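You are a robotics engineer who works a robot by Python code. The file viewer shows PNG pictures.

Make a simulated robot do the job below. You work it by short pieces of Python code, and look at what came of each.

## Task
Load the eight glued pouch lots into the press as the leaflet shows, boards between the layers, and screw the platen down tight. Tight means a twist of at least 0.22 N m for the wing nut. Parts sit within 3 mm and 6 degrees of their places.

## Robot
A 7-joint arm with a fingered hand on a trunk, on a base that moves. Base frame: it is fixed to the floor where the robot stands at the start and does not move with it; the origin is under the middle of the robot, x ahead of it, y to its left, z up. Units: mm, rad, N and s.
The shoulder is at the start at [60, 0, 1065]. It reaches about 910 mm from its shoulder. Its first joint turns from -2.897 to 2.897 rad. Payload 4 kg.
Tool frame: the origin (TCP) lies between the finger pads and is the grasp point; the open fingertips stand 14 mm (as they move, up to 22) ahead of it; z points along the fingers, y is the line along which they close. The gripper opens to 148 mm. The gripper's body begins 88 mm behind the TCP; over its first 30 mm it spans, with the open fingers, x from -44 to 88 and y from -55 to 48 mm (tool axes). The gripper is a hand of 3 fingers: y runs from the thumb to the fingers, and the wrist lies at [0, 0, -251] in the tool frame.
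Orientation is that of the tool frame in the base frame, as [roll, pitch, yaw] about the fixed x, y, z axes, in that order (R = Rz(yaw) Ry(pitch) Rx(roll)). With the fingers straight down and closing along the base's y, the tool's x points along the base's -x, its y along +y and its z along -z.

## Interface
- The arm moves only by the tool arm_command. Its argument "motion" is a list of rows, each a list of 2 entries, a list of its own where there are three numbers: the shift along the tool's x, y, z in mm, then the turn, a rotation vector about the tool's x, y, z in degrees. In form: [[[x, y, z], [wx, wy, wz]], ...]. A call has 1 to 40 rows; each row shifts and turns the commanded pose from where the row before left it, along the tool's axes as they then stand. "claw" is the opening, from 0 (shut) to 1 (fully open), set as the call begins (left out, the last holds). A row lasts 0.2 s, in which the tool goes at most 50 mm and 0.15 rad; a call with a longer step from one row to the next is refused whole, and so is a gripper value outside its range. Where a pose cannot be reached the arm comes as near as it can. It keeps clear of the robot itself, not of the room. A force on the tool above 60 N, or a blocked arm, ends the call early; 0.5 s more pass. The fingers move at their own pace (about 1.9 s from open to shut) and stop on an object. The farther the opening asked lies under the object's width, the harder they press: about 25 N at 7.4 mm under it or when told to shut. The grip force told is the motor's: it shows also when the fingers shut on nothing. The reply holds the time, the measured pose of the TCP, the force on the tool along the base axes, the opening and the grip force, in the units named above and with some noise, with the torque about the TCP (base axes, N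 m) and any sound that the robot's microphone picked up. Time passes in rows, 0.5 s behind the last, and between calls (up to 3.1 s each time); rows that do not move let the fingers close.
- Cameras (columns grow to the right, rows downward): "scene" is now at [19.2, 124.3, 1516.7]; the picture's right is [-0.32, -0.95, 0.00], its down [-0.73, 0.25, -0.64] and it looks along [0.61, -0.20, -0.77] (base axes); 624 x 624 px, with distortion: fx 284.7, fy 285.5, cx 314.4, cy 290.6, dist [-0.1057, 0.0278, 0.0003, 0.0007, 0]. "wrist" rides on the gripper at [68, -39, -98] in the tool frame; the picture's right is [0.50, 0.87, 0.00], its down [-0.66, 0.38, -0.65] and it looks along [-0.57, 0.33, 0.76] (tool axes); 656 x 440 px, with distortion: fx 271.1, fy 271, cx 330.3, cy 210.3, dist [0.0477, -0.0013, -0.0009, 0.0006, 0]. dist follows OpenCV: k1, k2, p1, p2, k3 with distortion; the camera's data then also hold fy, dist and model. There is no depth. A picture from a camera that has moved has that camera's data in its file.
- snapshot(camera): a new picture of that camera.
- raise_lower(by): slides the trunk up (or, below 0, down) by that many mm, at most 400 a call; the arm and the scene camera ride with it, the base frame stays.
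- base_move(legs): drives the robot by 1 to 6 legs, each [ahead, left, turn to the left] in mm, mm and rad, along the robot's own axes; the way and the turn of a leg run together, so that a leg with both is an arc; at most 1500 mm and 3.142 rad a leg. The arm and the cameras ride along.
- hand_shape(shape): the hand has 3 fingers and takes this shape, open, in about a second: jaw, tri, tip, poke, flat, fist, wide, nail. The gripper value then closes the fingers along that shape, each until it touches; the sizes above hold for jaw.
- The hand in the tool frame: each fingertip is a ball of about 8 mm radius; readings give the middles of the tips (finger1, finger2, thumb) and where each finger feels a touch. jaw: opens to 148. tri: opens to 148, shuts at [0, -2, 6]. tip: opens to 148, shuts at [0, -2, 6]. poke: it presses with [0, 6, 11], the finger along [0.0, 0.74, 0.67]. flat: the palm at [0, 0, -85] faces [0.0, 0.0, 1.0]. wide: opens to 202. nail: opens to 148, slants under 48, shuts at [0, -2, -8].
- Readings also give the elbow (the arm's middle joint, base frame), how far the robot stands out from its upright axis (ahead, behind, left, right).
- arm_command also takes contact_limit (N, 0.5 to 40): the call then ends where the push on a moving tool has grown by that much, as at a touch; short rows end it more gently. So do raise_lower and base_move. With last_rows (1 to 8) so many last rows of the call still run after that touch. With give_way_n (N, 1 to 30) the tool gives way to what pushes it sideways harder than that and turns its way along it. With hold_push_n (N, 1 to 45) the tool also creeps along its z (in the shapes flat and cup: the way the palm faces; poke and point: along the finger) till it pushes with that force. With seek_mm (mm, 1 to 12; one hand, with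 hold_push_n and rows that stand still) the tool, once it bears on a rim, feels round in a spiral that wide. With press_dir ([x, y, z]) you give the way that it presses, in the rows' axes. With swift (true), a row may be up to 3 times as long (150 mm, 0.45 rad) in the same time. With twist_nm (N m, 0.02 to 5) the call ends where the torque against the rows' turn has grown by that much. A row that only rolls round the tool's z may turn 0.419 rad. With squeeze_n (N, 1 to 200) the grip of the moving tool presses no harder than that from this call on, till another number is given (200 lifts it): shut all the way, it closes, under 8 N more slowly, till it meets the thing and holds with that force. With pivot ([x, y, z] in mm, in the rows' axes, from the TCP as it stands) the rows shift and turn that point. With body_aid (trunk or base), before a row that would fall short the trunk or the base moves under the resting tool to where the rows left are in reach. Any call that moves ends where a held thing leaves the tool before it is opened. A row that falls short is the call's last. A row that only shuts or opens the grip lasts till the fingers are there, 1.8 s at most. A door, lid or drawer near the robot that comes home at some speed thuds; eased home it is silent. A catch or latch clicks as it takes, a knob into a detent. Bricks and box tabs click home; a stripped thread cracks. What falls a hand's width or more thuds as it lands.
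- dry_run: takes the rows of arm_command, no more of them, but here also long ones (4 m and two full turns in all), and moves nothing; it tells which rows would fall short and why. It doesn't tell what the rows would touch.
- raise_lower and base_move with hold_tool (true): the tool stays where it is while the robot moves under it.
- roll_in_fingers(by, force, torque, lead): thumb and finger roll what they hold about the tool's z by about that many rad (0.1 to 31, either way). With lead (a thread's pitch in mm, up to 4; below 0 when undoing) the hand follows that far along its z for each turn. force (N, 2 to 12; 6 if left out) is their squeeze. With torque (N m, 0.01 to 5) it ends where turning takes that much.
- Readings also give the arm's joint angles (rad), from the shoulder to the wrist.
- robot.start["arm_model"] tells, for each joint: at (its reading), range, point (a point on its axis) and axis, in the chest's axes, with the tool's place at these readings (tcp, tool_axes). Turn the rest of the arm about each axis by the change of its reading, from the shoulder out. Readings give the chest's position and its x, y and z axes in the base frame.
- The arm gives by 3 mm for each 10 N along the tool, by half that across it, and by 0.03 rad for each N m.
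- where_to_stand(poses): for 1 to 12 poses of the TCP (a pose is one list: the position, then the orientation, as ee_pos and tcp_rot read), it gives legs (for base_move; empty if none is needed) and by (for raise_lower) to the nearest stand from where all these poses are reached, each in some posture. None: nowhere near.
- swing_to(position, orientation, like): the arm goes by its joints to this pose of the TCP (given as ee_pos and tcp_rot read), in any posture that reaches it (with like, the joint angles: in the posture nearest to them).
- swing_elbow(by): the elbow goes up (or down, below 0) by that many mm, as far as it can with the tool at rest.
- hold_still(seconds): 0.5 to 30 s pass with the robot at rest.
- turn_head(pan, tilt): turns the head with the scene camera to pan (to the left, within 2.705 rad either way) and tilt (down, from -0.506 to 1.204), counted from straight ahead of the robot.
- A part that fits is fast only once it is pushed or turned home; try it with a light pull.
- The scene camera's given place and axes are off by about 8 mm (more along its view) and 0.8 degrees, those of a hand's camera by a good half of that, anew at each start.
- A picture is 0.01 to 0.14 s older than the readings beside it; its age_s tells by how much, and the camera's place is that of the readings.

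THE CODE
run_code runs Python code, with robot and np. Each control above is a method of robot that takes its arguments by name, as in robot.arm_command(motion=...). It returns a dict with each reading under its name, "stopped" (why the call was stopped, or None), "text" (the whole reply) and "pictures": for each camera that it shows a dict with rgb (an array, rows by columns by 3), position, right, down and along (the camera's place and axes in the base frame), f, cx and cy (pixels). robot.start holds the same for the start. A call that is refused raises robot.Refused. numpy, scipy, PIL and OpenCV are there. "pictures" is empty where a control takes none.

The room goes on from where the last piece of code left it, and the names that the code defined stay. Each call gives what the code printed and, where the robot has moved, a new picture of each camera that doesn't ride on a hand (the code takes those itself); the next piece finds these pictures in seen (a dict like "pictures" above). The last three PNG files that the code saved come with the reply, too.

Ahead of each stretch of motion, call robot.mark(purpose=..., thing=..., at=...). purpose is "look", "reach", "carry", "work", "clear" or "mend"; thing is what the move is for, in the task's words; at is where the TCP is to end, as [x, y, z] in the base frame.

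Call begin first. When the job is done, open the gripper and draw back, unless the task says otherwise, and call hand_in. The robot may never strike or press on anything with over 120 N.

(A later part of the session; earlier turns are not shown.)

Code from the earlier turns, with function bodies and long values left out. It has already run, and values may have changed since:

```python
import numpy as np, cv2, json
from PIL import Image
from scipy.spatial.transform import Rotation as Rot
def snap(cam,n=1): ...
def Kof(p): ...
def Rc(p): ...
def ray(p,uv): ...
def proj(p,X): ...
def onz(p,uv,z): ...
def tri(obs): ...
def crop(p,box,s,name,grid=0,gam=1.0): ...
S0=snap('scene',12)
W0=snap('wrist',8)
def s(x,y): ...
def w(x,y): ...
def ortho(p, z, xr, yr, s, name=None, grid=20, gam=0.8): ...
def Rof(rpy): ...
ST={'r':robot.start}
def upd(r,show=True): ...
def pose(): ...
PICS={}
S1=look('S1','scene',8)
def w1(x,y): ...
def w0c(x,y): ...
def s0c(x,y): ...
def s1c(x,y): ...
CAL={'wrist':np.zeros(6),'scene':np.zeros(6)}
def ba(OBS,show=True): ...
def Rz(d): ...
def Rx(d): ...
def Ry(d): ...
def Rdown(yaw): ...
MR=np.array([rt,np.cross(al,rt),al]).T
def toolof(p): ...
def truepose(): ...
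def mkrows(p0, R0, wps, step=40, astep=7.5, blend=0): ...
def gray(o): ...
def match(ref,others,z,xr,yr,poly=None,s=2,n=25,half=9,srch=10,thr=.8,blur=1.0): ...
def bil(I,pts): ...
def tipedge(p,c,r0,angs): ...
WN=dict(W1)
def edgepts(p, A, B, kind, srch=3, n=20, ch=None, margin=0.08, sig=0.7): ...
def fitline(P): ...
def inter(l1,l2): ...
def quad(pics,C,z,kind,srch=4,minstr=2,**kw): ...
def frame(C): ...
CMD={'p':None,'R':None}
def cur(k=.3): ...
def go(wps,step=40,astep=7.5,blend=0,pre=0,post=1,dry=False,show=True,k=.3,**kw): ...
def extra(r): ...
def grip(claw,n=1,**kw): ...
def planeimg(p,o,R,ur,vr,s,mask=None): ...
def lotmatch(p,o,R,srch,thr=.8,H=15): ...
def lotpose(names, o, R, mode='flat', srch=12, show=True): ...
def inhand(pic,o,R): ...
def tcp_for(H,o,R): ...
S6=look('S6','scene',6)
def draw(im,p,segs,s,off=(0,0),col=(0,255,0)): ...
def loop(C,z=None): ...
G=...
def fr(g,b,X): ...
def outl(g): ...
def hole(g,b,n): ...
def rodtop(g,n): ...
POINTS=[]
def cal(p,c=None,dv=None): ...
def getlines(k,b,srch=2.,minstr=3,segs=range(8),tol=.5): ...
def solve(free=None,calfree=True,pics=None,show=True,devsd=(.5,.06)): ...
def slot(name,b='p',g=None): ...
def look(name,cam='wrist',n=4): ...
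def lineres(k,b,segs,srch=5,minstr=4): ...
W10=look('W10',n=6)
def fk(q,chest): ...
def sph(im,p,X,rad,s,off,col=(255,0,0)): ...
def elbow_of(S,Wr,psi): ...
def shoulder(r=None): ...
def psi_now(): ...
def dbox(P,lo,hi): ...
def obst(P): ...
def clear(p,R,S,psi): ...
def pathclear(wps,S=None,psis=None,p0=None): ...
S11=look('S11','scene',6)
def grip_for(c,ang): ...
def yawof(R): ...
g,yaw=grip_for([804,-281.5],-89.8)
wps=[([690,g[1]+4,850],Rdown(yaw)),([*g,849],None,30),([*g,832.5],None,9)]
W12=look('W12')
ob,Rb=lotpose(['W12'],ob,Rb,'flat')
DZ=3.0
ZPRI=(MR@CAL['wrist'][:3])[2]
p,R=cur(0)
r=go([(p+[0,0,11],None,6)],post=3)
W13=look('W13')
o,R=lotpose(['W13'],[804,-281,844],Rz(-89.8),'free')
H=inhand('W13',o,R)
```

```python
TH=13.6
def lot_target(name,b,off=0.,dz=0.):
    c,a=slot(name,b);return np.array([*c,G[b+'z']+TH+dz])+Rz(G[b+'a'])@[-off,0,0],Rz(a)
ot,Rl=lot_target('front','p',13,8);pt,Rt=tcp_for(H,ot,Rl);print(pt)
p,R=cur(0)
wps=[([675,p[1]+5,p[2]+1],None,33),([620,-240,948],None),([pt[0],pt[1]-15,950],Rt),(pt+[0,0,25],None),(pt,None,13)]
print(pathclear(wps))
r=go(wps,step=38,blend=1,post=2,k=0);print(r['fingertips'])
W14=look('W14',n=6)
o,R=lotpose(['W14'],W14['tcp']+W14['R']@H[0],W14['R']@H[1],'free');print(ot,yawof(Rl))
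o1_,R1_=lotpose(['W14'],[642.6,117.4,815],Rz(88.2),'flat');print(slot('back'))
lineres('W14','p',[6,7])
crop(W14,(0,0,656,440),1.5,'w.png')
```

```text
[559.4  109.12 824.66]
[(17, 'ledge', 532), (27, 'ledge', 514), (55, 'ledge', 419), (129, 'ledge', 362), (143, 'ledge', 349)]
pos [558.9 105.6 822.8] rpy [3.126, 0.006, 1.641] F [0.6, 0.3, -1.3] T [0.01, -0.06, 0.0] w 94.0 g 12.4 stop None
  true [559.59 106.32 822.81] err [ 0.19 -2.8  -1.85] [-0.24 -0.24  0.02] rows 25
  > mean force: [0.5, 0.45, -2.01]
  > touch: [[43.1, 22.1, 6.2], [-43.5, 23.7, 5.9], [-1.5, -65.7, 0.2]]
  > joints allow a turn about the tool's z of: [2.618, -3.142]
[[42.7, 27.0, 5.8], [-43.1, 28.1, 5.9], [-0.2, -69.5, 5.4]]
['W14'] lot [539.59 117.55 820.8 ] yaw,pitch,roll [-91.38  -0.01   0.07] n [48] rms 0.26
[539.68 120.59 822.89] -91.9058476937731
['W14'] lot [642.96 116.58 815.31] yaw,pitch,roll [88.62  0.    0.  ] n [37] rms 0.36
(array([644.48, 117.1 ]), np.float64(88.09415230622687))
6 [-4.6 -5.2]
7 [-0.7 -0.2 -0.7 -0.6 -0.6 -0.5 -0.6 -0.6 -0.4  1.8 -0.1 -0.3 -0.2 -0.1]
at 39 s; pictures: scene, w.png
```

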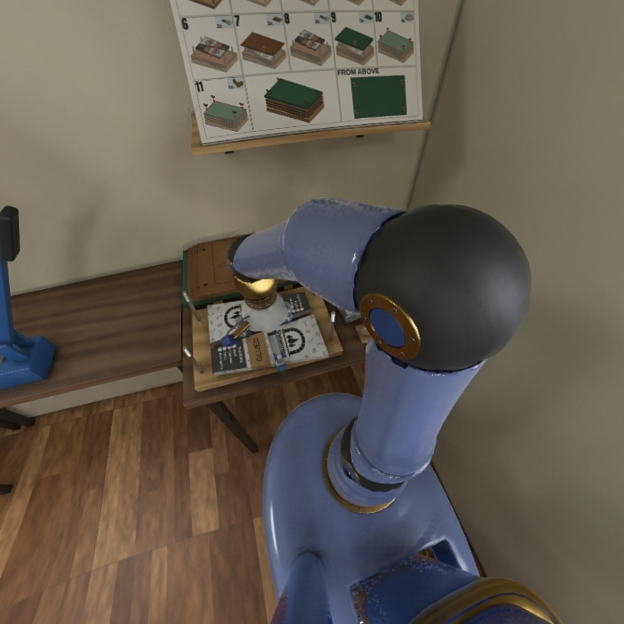

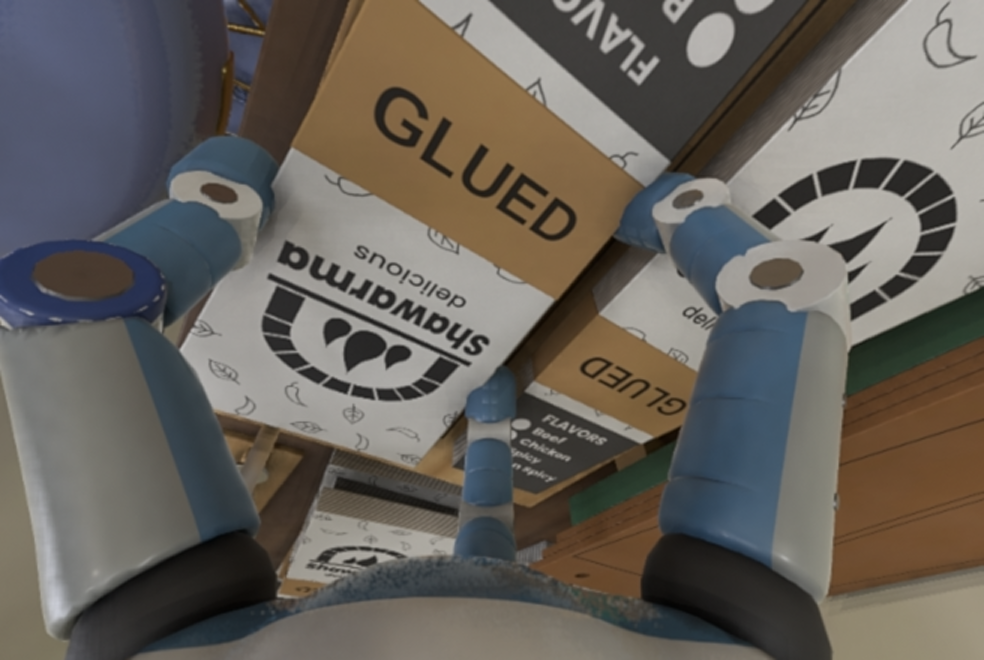

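```python
def seat(o,R,ot,Rl,down=1.2):
    p,Rt=cur(0);dR=Rz(yawof(Rl)-yawof(R));p1=p+np.r_[(ot-o)[:2],0]+((dR-np.eye(3))@(p-o));dz=o[2]-ot[2]
    return go([(p1-[0,0,max(0,dz-3.5)],dR@Rt),(p1-[0,0,dz+down],None,2.5)],k=0,post=3)
ot,Rl=lot_target('front','p',13,0)
r=seat(o,R,ot,Rl)
W15=look('W15');o,R=lotpose(['W15'],W15['tcp']+W15['R']@H[0],W15['R']@H[1],'free');print(ot)
```

```text
pos [559.6 108.5 819.8] rpy [3.116, 0.005, 1.633] F [-0.7, -1.6, 7.9] T [0.06, -0.23, 0.03] w 94.3 g 11.9 stop None
  true [558.91 109.09 819.13] err [-0.49 -2.89  1.58] [ 0.02 -0.77 -0.05] rows 6
  > mean force: [-0.71, -0.95, 7.87]
  > touch: [[44.0, 21.8, 9.0], [-44.3, 22.9, 9.2], [-1.4, -65.4, -0.5]]
  > joints allow a turn about the tool's z of: [2.618, -3.316]
['W15'] lot [538.89 120.46 817.16] yaw,pitch,roll [-91.89   0.5    0.73] n [49] rms 0.30
[539.68 120.59 814.89]
at 40 s; pictures: scene
```

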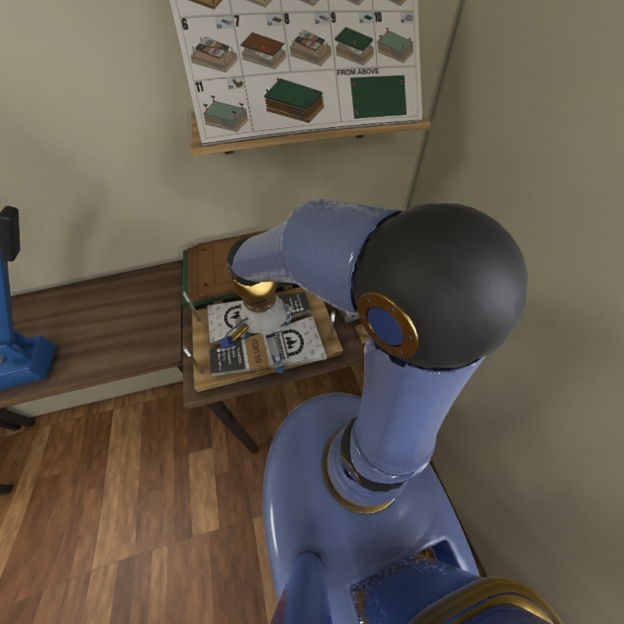

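```python
robot.mark(purpose='work',thing='pouch lots 1 and 2 onto their outlines',at=[570,109,830])
p,R=cur(0)
r=go([(p-2.5*R[:,1]+[0,0,3.8],None,1.3)],claw=.865,post=2,k=0);print(r['fingertips'])
W16=look('W16');o,R=lotpose(['W16'],o,Rz(-92),'flat');o1_,R1_=lotpose(['W16'],o1_,R1_,'flat');lineres('W16','p',[7])
def sidegap(o,R,X,sgn):
    # distance of X from the lot's long side on the v*sgn side, and u
    L=R.T@(X-o);return (sgn*L[1]-(41.55+L[0]*.1063))*.9944,L[0],L[2]
T=[W16['tcp']+W16['R']@np.array(t) for t in W16['tips']]
print('to lot2',sidegap(o,R,T[0],1),sidegap(o,R,T[1],1),sidegap(o,R,T[2],-1));print('to lot1',sidegap(o1_,R1_,T[0],1),sidegap(o1_,R1_,T[1],1))
```

```text
pos [558.  108.6 819.5] rpy [3.125, 0.008, 1.632] F [-0.5, 0.6, -0.2] T [0.0, 0.01, 0.02] w 129.1 g 0.0 stop None
  true [558.5  109.33 818.52] err [ 1.59 -2.49 -2.8 ] [-0.25 -0.24 -0.06] rows 6
  > mean force: [-0.21, -0.17, -0.24]
  > touch: [-, -, [-1.4, -66.1, 6.1]]
  > joints allow a turn about the tool's z of: [2.618, -3.316]
[[63.0, 36.5, 5.0], [-62.8, 36.1, 6.4], [-0.4, -72.9, 6.2]]
['W16'] lot [537.75 121.3  814.21] yaw,pitch,roll [-91.82   0.     0.  ] n [48] rms 0.19
['W16'] lot [644.26 117.29 814.38] yaw,pitch,roll [88.15  0.    0.  ] n [38] rms 0.27
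7 [0.4 0.5 0.4 0.4 0.4 0.3 0.2 0.1 0.2 0.2 0.2 0.2 0.1]
to lot2 (np.float64(15.845675519039254), np.float64(-54.793430297573174), np.float64(-0.688449676847881)) (np.float64(13.916963443900197), np.float64(70.49916707062563), np.float64(-0.8951725857068593)) (np.float64(7.7325407015611844), np.float64(18.572869883532054), np.float64(-3.102884738761417))
to lot1 (np.float64(7.479720782694394), np.float64(55.390622824197166), np.float64(-0.8508069216740068)) (np.float64(9.34316526458374), np.float64(-69.8960537396504), np.float64(-1.0575298305329852))
at 42 s; pictures: scene
```

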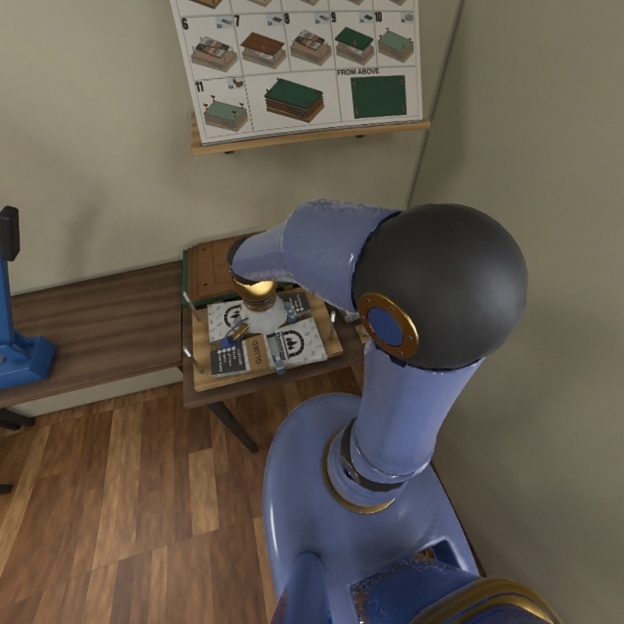

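```python
def push_in(o,R,b,short=2.,tilt=10):
    pc,Rc_=cur(0);pm,Rm=truepose();th=np.array(ST['r']['fingertips'][2]);X=pm+Rm@th
    ot,Rl=lot_target('front',b);d=np.r_[(ot-o)[:2],0]
    L=np.array([12.7,-(41.55+1.35+7.8),-3.2]);X1=o+R@L            # thumb centre when it touches at the centre of mass
    R2=Rc_@Rx(-tilt)
    if (R2@[0,1,0])[2]<(Rc_@[0,1,0])[2]: R2=Rc_@Rx(tilt)
    off=pc+Rc_@th-X                                               # commanded minus real
    n=d/np.linalg.norm(d);f=lambda Y,RR:Y+off-RR@th
    Rh=Rc_@Rot.from_rotvec(Rot.from_matrix(Rc_.T@R2).as_rotvec()/2).as_matrix()
    return go([(f((X+X1)/2-1.5*n,Rh),Rh),(f(X1-1.5*n,R2),R2),(f(X1+d-short*n,R2),None,4)],k=0,post=2)
r=push_in(o,R,'p',short=2.5);print(r['fingertips'])
W17=look('W17');o,R=lotpose(['W17'],o+[12,0,0],R,'flat');o1_,R1_=lotpose(['W17'],o1_,R1_,'flat');print(slot('front'),slot('back'))
crop(W17,(0,0,656,440),1.5,'w.png')
```

```text
pos [568.4 113.6 831. ] rpy [2.954, 0.009, 1.63] F [-2.4, 0.8, -0.2] T [0.0, 0.03, -0.01] w 128.3 g 0.0 stop None
  true [566.65 114.59 831.28] err [-1.15 -2.05 -2.48] [-0.15 -0.07 -0.23] rows 8
  > mean force: [-0.72, -0.52, -0.02]
  > touch: [-, -, [-2.5, -72.2, 10.8]]
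  > joints allow a turn about the tool's z of: [2.618, -3.491]
[[63.0, 36.5, 5.0], [-62.8, 36.1, 6.4], [-0.4, -72.9, 6.2]]
['W17'] lot [547.82 120.36 814.97] yaw,pitch,roll [-91.31   0.     0.  ] n [48] rms 0.29
['W17'] lot [643.01 116.92 814.98] yaw,pitch,roll [88.01  0.    0.  ] n [45] rms 0.27
(array([552.67, 120.16]), np.float64(-91.90584769377313)) (array([644.48, 117.1 ]), np.float64(88.09415230622687))
at 43 s; pictures: scene, w.png
```

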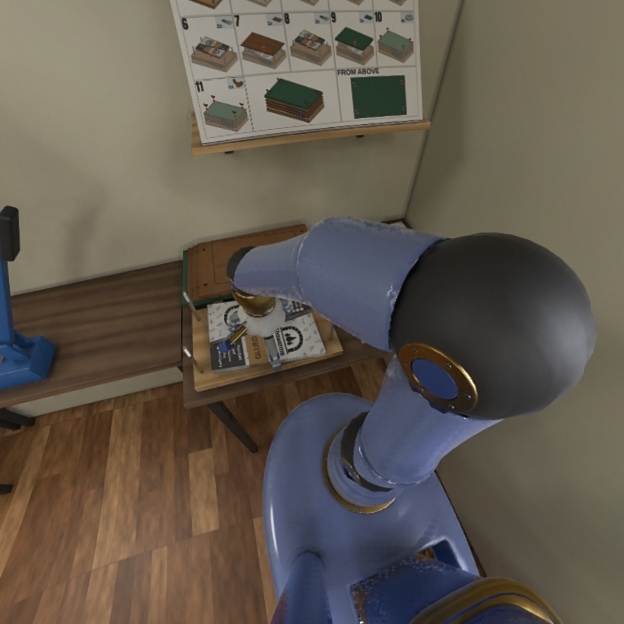

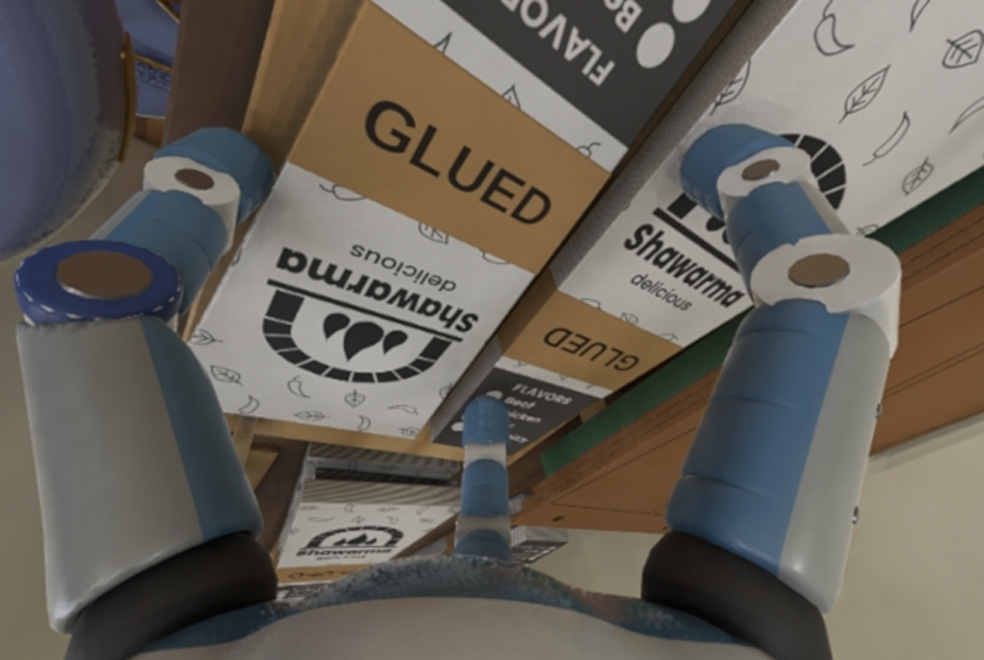

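```python
lineres('W17','p',[5,6,7,3],srch=4)
p,Rt=cur(0)
r=go([(p+[3.8,-.1,.7],None,2)],k=0,post=2)
W18=look('W18');o,R=lotpose(['W18'],o+[3,0,0],R,'flat');o1_,R1_=lotpose(['W18'],o1_,R1_,'flat');lineres('W18','p',[5,6,7,3],srch=4)
```

```text
6 [2.4 4.4 3.3 2.  5.3]
3 [-1.7 -2.1 -2.1 -2.  -1.8 -1.9 -1.7 -1.8 -1.7 -1.4 -1.7 -1.4 -0.9 -1.  -1.4 -0.2]
pos [572.3 114.1 833.9] rpy [2.952, 0.009, 1.63] F [-0.8, 0.9, -0.2] T [0.0, -0.03, 0.0] w 127.9 g 0.0 stop None
  true [571.16 113.81 832.61] err [-0.43 -2.72 -1.85] [-0.16 -0.18 -0.19] rows 4
  > mean force: [-0.62, -0.37, 0.15]
  > joints allow a turn about the tool's z of: [2.618, -3.491]
['W18'] lot [554.02 119.44 814.74] yaw,pitch,roll [-91.27   0.     0.  ] n [50] rms 0.18
['W18'] lot [643.83 116.11 814.7 ] yaw,pitch,roll [88.07  0.    0.  ] n [45] rms 0.37
5 [ 0.4  0.4  0.4  0.3  0.7 -0.1  0.3  0.5  0.3  0.2  0.2  0.3]
6 [2.5 2.3 0.6 4.3]
7 [2.]
3 [2.1 2. ]
at 44 s; pictures: scene
```

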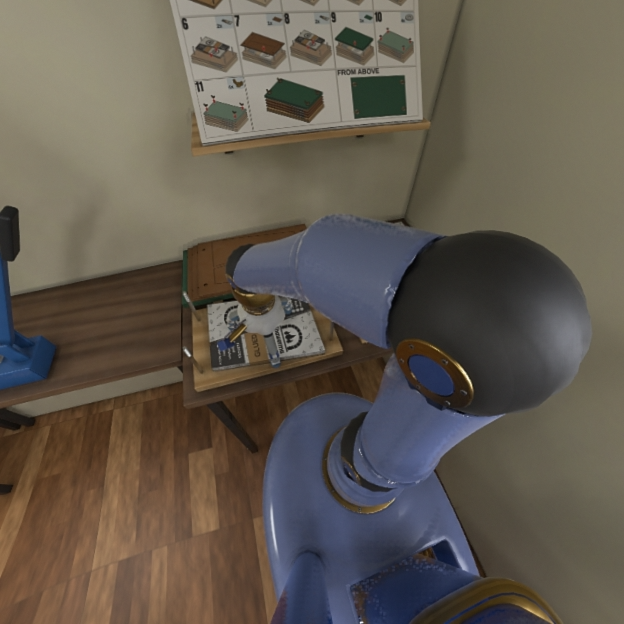

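```python
robot.mark(purpose='clear',thing='pouch lot 2',at=[600,90,950])
p,Rt=cur(.3)
r=go([(p+[-4,0,12],None),([590,130,950],Rdown(0))],blend=0,post=2)
W19=look('W19',n=6);S19=look('S19','scene',6)
o,R=lotpose(['W19'],o,R,'flat');o1_,R1_=lotpose(['W19'],o1_,R1_,'flat');lineres('W19','p',range(8),srch=3)
crop(W19,(0,0,656,440),2,'w.png',20)
WN['name']=None;q=cal(WN)
def finger_rz(uv,ang,off):
    e=np.array([np.cos(ang),np.sin(ang),0]);n=np.array([-e[1],e[0],0]);n*=np.sign(n@q['position'])
    d=ray(q,uv)[0];X=q['position']+d*(off-n@q['position'])/(n@d);return np.array([X@e,X[2]])
for nm,f1,th in[('W1',[(1028,216),(1056,360)],[(223,221),(184,366)]),('W10',[(1007,226),(1087,360)],[(263,240),(136,368)]),('W7',[(933,258),(1043,363)],[(299,259),(116,366)])]:
    t=np.array(PICS[nm]['tips'])
    print(nm,'f1',np.hypot(*t[0,:2]).round(1),[finger_rz(w1(*u),np.arctan2(t[0,1],t[0,0]),9.5) for u in f1],'th',-t[2,1],[finger_rz(w1(*u),-np.pi/2,9.5) for u in th])
```

```text
pos [589.8 127.2 950.2] rpy [3.139, -0.002, 1.574] F [-0.8, 0.6, -0.6] T [0.0, -0.01, 0.0] w 128.0 g 0.0 stop None
  true [588.9  126.58 949.46] err [-1.1  -3.42 -0.54] [-0.01 -0.08  0.14] rows 6
  > mean force: [-0.15, 0.38, 1.18]
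  > joints allow a turn about the tool's z of: [2.618, -3.316]
['W19'] lot [553.62 119.05 816.  ] yaw,pitch,roll [-91.35   0.     0.  ] n [49] rms 0.10
['W19'] lot [643.35 115.74 816.08] yaw,pitch,roll [87.96  0.    0.  ] n [68] rms 0.08
1 [2.7]
3 [-2.4 -2.1 -1.9 -1.8 -1.9 -1.9 -2.  -2.1 -2.  -2.  -1.7]
5 [-1.6 -1.8 -1.7 -1.6 -1.7 -2. ]
6 [ 0.5  0.6 -1.5]
W1 f1 82.2 [array([ 76.95, -13.02]), array([ 65.78, -44.39])] th 82.1 [array([ 77.01, -15.26]), array([ 65.5 , -45.29])]
W10 f1 71.3 [array([ 73.64, -14.31]), array([ 67.9 , -46.78])] th 72.3 [array([ 71.57, -15.65]), array([ 68.53, -47.84])]
W7 f1 55.2 [array([ 63.04, -12.93]), array([ 64.48, -44.35])] th 67.6 [array([ 66.23, -16.48]), array([ 69.94, -48.45])]
at 46 s; pictures: scene, w.png
```

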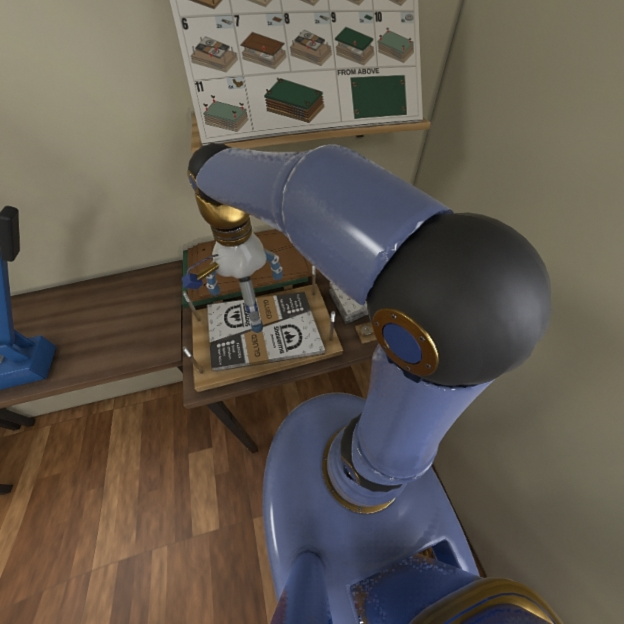

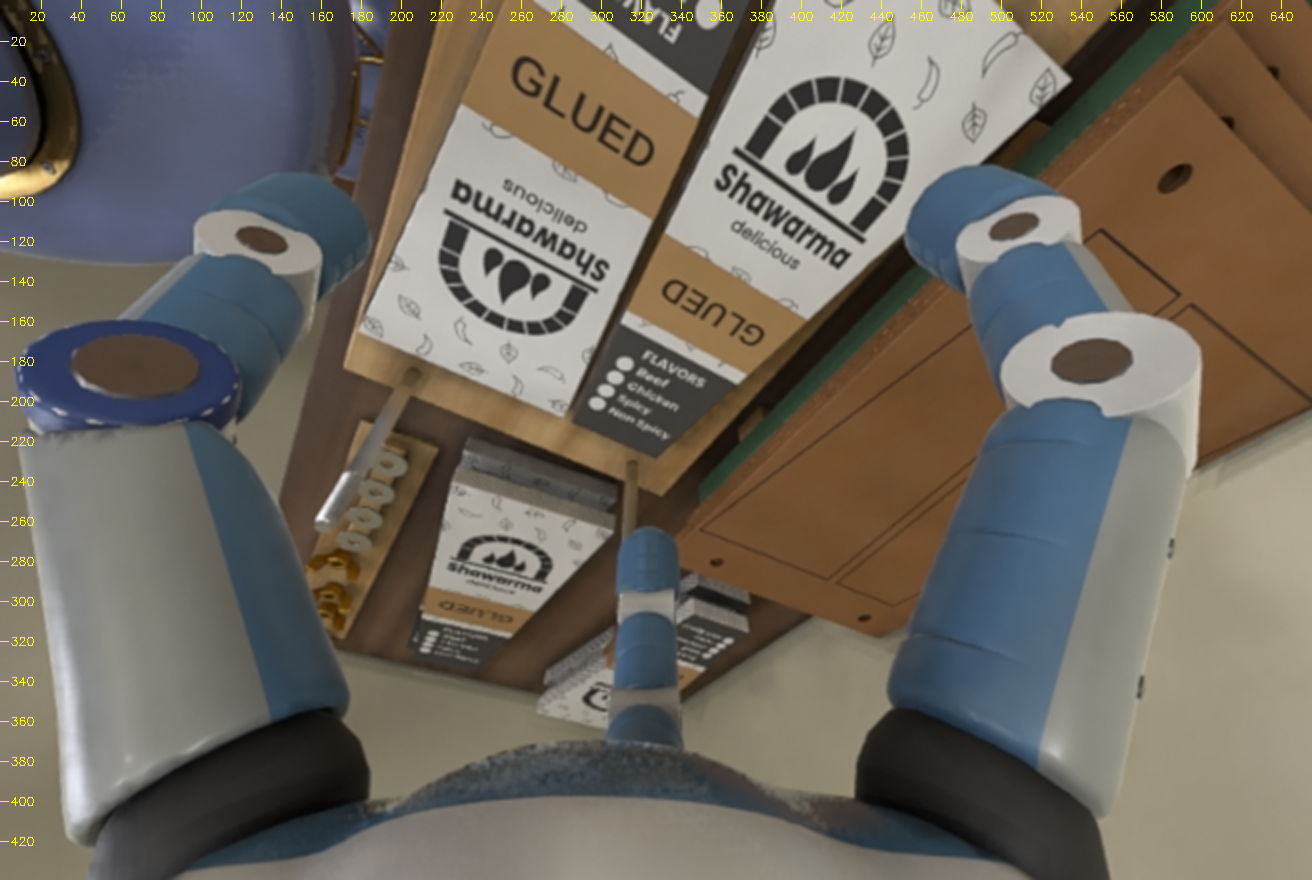

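```python
def Rside(alpha,yaw=-1.9,roll=0):
    # fingers toward -y, pitched down by alpha; two fingers on top, thumb below
    R0=np.array([[1,0,0],[0,0,1],[0,-1,0.]]).T
    return Rz(yaw)@Rx(alpha)@R0@Rz(roll)
print(Rside(20))
def P6(p,R): return [*map(float,p),*Rot.from_matrix(R).as_euler('xyz').tolist()]
poses=[P6([826,225,832],Rside(60)),P6([830,320,826],Rside(15)),P6([830,320,925],Rside(-12)),P6([602,232,915],Rside(-12)),P6([602,260,825],Rside(25))]
print(robot.where_to_stand(poses=poses)['text'])
print(robot.where_to_stand(poses=[P6([900,300,830],Rdown(0))])['text'])
print(robot.where_to_stand(poses=[P6([960,300,830],Rdown(0))])['text'])
a=crop(W10,(0,0,160,200),4,None,20,gam=.6);b=crop(W19,(0,0,220,200),4,None,20,gam=.6)
Image.fromarray(np.hstack([a,b])).save('a.png')
# side view of the board stack's front face
def frontview(k,X,yr,zr,s):
    R=Rz(G['b1a'])@np.array([[0,-1,0],[0,0,-1],[1,0,0.]]).T
    o=fr(G,'b1',[X,0,0]);o[2]=0
    im=planeimg(cal(PICS[k]),o,R,(-yr[1],-yr[0]),(-zr[1],-zr[0]),s);im=(255*(im/255.)**.55).astype(np.uint8)
    for z in range(zr[0],zr[1],5): cv2.line(im,(0,int((zr[1]-z)*s)),(10,int((zr[1]-z)*s)),(255,255,0));cv2.putText(im,str(z),(12,int((zr[1]-z)*s)+4),0,.4,(255,255,0))
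    for y in range(yr[0],yr[1],20): cv2.putText(im,str(y),(int((yr[1]-y)*s)-10,12),0,.4,(255,255,0));cv2.line(im,(int((yr[1]-y)*s),14),(int((yr[1]-y)*s),22),(255,255,0))
    return im
Image.fromarray(np.vstack([frontview(k,-100,(-180,240),(770,840),4) for k in('W7','W19','W0')])).save('b.png')
```

```text
[[ 1.   -0.01 -0.03]
 [-0.03 -0.34 -0.94]
 [ 0.    0.94 -0.34]]
legs: [[75.0, 525.0, 0.0]]
by: 0.0
legs: [[225.0, 0.0, 0.0]]
by: -100.0
legs: [[225.0, 600.0, 0.0]]
by: 200.0
at 46 s; pictures: scene, a.png, b.png
```

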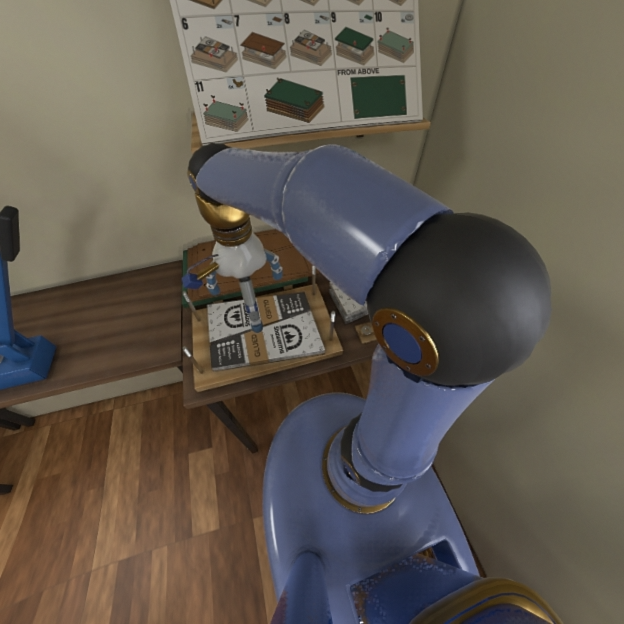

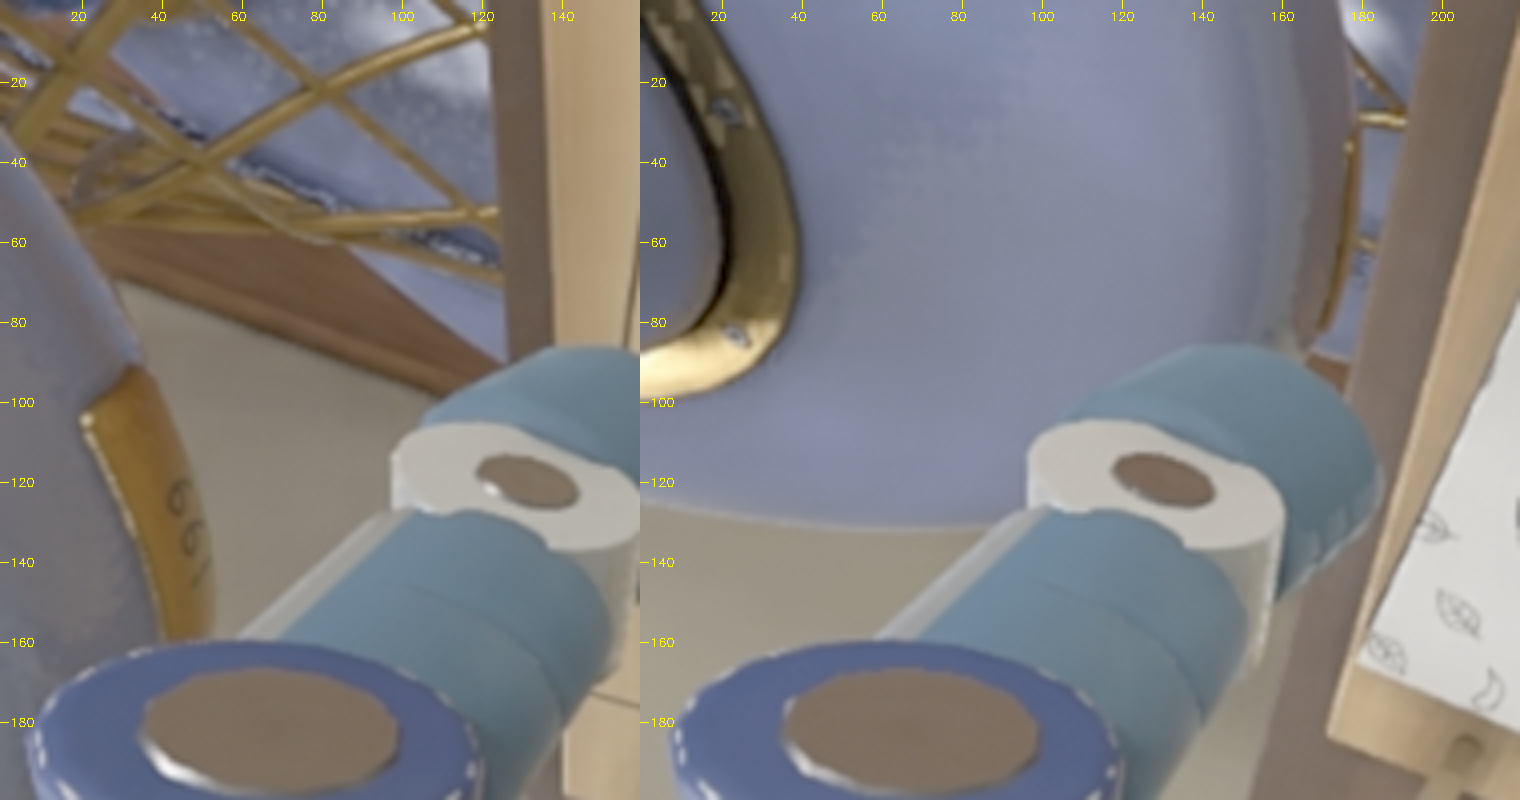

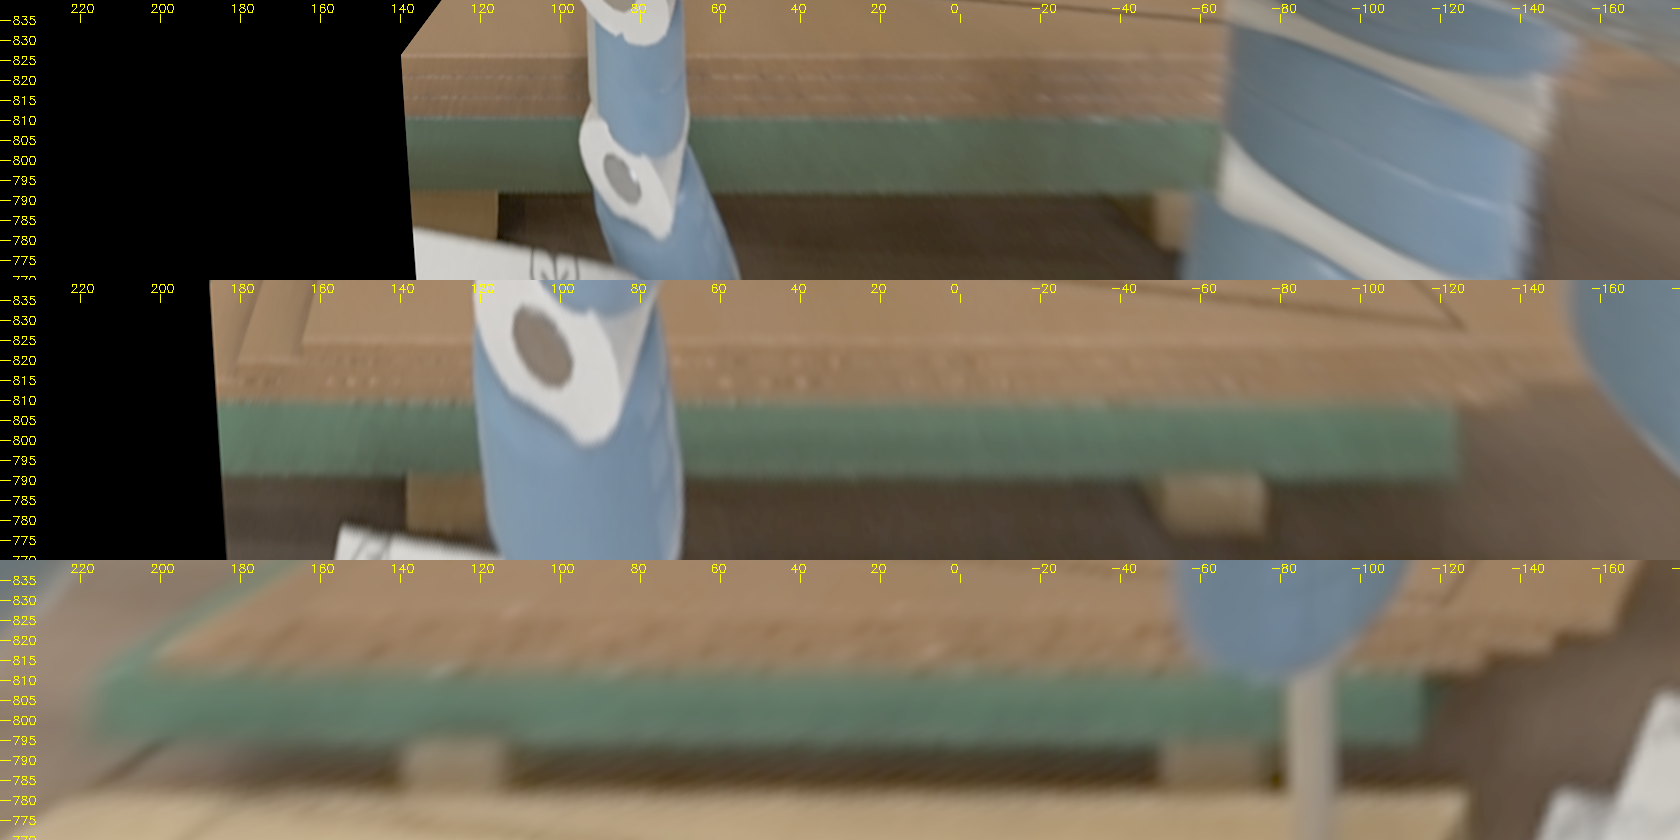

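```python
q=cal(W0)
for z in(50,200,350): print(z,np.round(onz(q,[(u,0) for u in(250,350,420,467,520,600,655)],z)[:,:2]).tolist())
print('leg',tri([(cal(S0),(251,415)),(cal(S11),(254,451))]),tri([(cal(S0),(251,415)),(q,w(822,203))]))
a=crop(S11,(0,195,200,420),4,None,10,gam=.7);b=crop(S1,(0,265,200,490),4,None,10,gam=.7)
Image.fromarray(np.hstack([a,b])).save('a.png')
ortho(cal(S11),782,(440,1000),(100,900),1.6,'b.png',40)
```

```text
50 [[531.0, -376.0], [377.0, -108.0], [273.0, 80.0], [205.0, 207.0], [130.0, 348.0], [22.0, 558.0], [-50.0, 699.0]]
200 [[504.0, -352.0], [372.0, -121.0], [282.0, 41.0], [224.0, 150.0], [160.0, 272.0], [66.0, 452.0], [5.0, 574.0]]
350 [[478.0, -327.0], [367.0, -134.0], [292.0, 2.0], [243.0, 93.0], [189.0, 195.0], [111.0, 347.0], [59.0, 449.0]]
leg (array([519.25, 288.53,   9.67]), [array([-0.1,  0. ]), array([ 0.1, -0. ])]) (array([530.72, 291.85, -26.51]), [array([0.1, 0.1]), array([-0. ,  0.1])])
at 46 s; pictures: a.png, b.png
```

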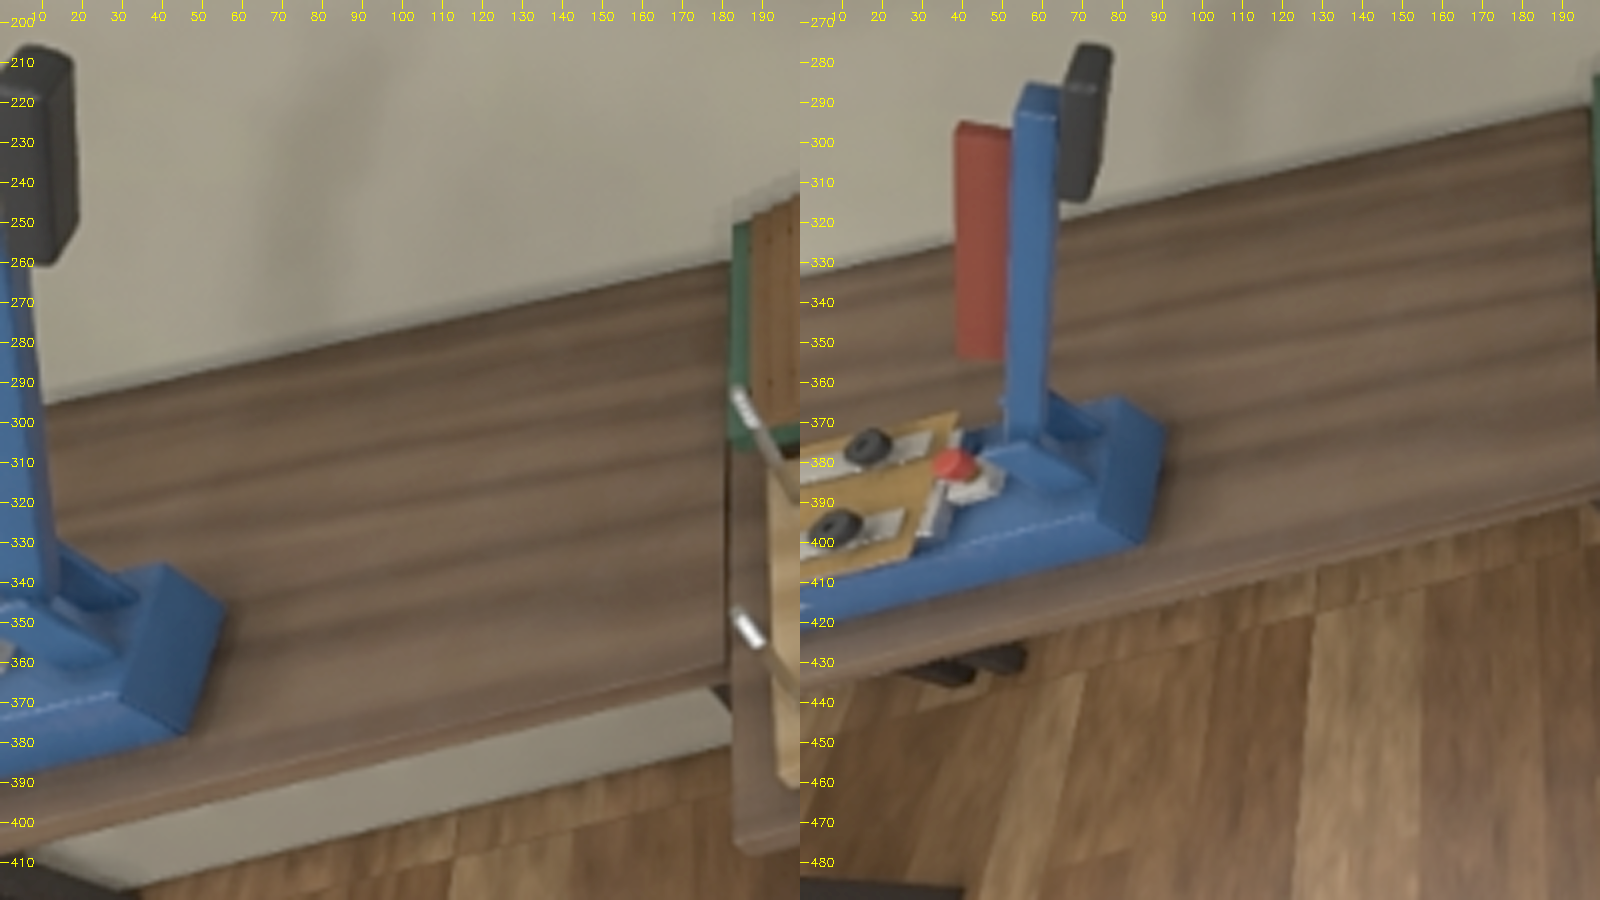

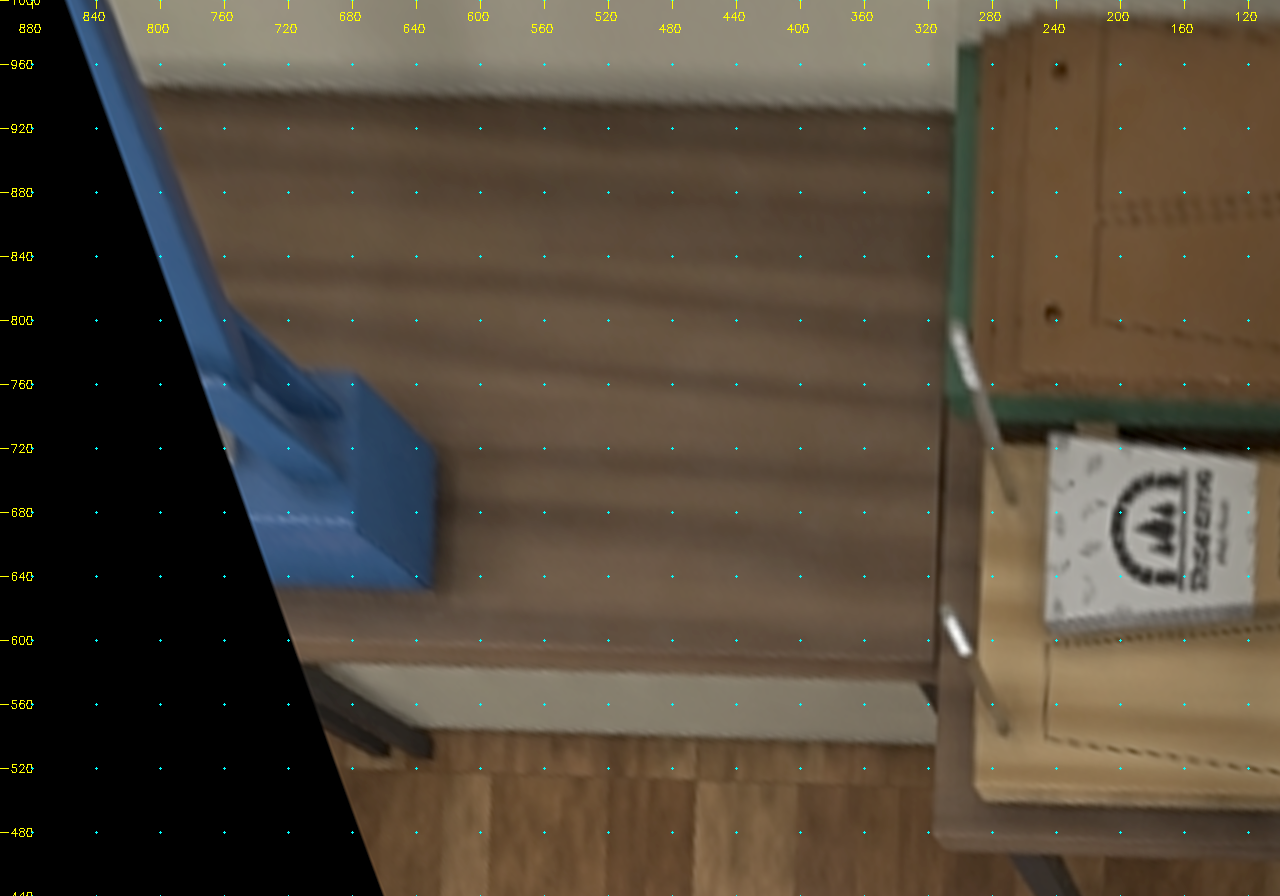

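```python
print('handle',tri([(cal(S11),(14,208)),(cal(S1),(75,277)),(cal(S0),(96,214))]),tri([(cal(S11),(19,250)),(cal(S1),(73,308))]))
robot.mark(purpose='reach',thing='board 1',at=[826,225,832])
r=upd(robot.base_move(legs=[[-22,450,0]]));print(r['chest position'],r['chest axes'],r['stands out'],r['clock']);extra(r);CMD['p']=None
S20=look('S20','scene',8);W20=look('W20')
crop(W20,(0,0,656,440),1.5,'w.png')
```

```text
handle (array([ 676.63,  429.82, 1160.6 ]), [array([-0.6, -0.4]), array([ 0.7, -0.1]), array([-0.2,  0.3])]) (array([ 668.01,  470.26, 1094.93]), [array([-2.1,  1. ]), array([ 1.5, -1. ])])
pos [568.9 569.  949. ] rpy [3.14, -0.001, 1.566] F [0.1, -1.0, -0.5] T [-0.02, 0.0, -0.02] w 128.0 g 0.1 stop None
[186.0, 445.9, 914.9] [[1.0, -0.0064, 0.0001], [0.0064, 1.0, 0.0001], [-0.0001, -0.0001, 1.0]] [434.0, 328.0, 317.0, 299.0] 49.2
at 49 s; pictures: scene, w.png
```

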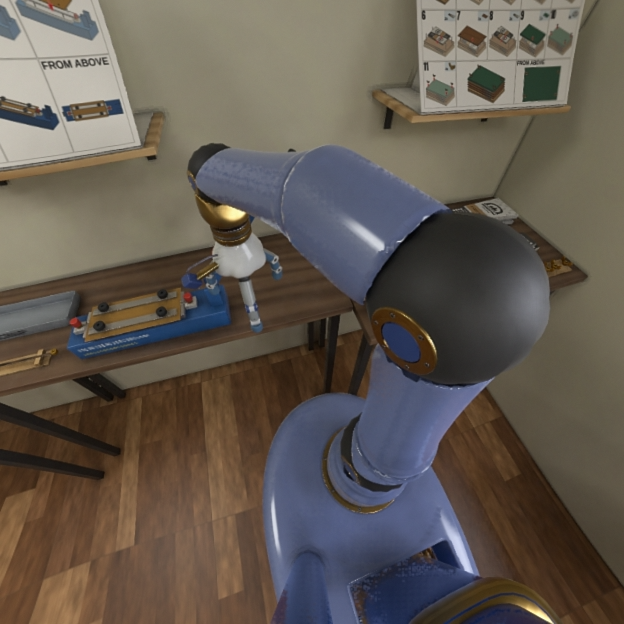

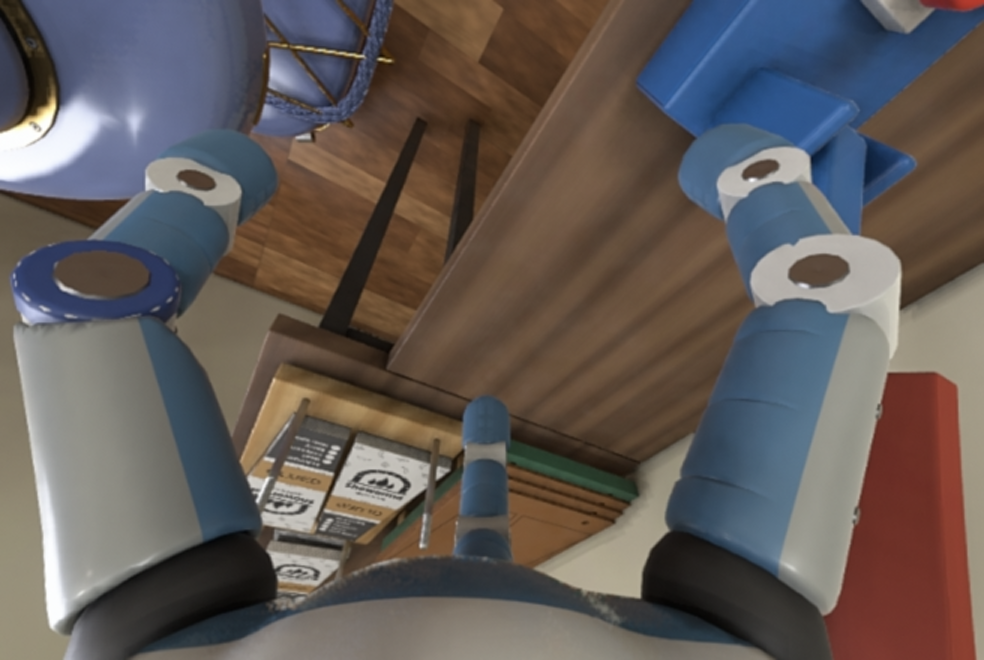

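```python
a=crop(S0,(50,205,110,345),7,None,10,gam=.7);b=crop(S1,(35,270,95,410),7,None,10,gam=.7);c=crop(S11,(0,200,60,340),7,None,10,gam=.7);d=crop(S11,(0,250,60,390),7,None,10,gam=.7)
Image.fromarray(np.hstack([a,b,c,d])).save('a.png')
crop(S20,(130,120,400,350),4,'b.png',10,gam=.7)
```

```text
at 49 s; pictures: a.png, b.png
```

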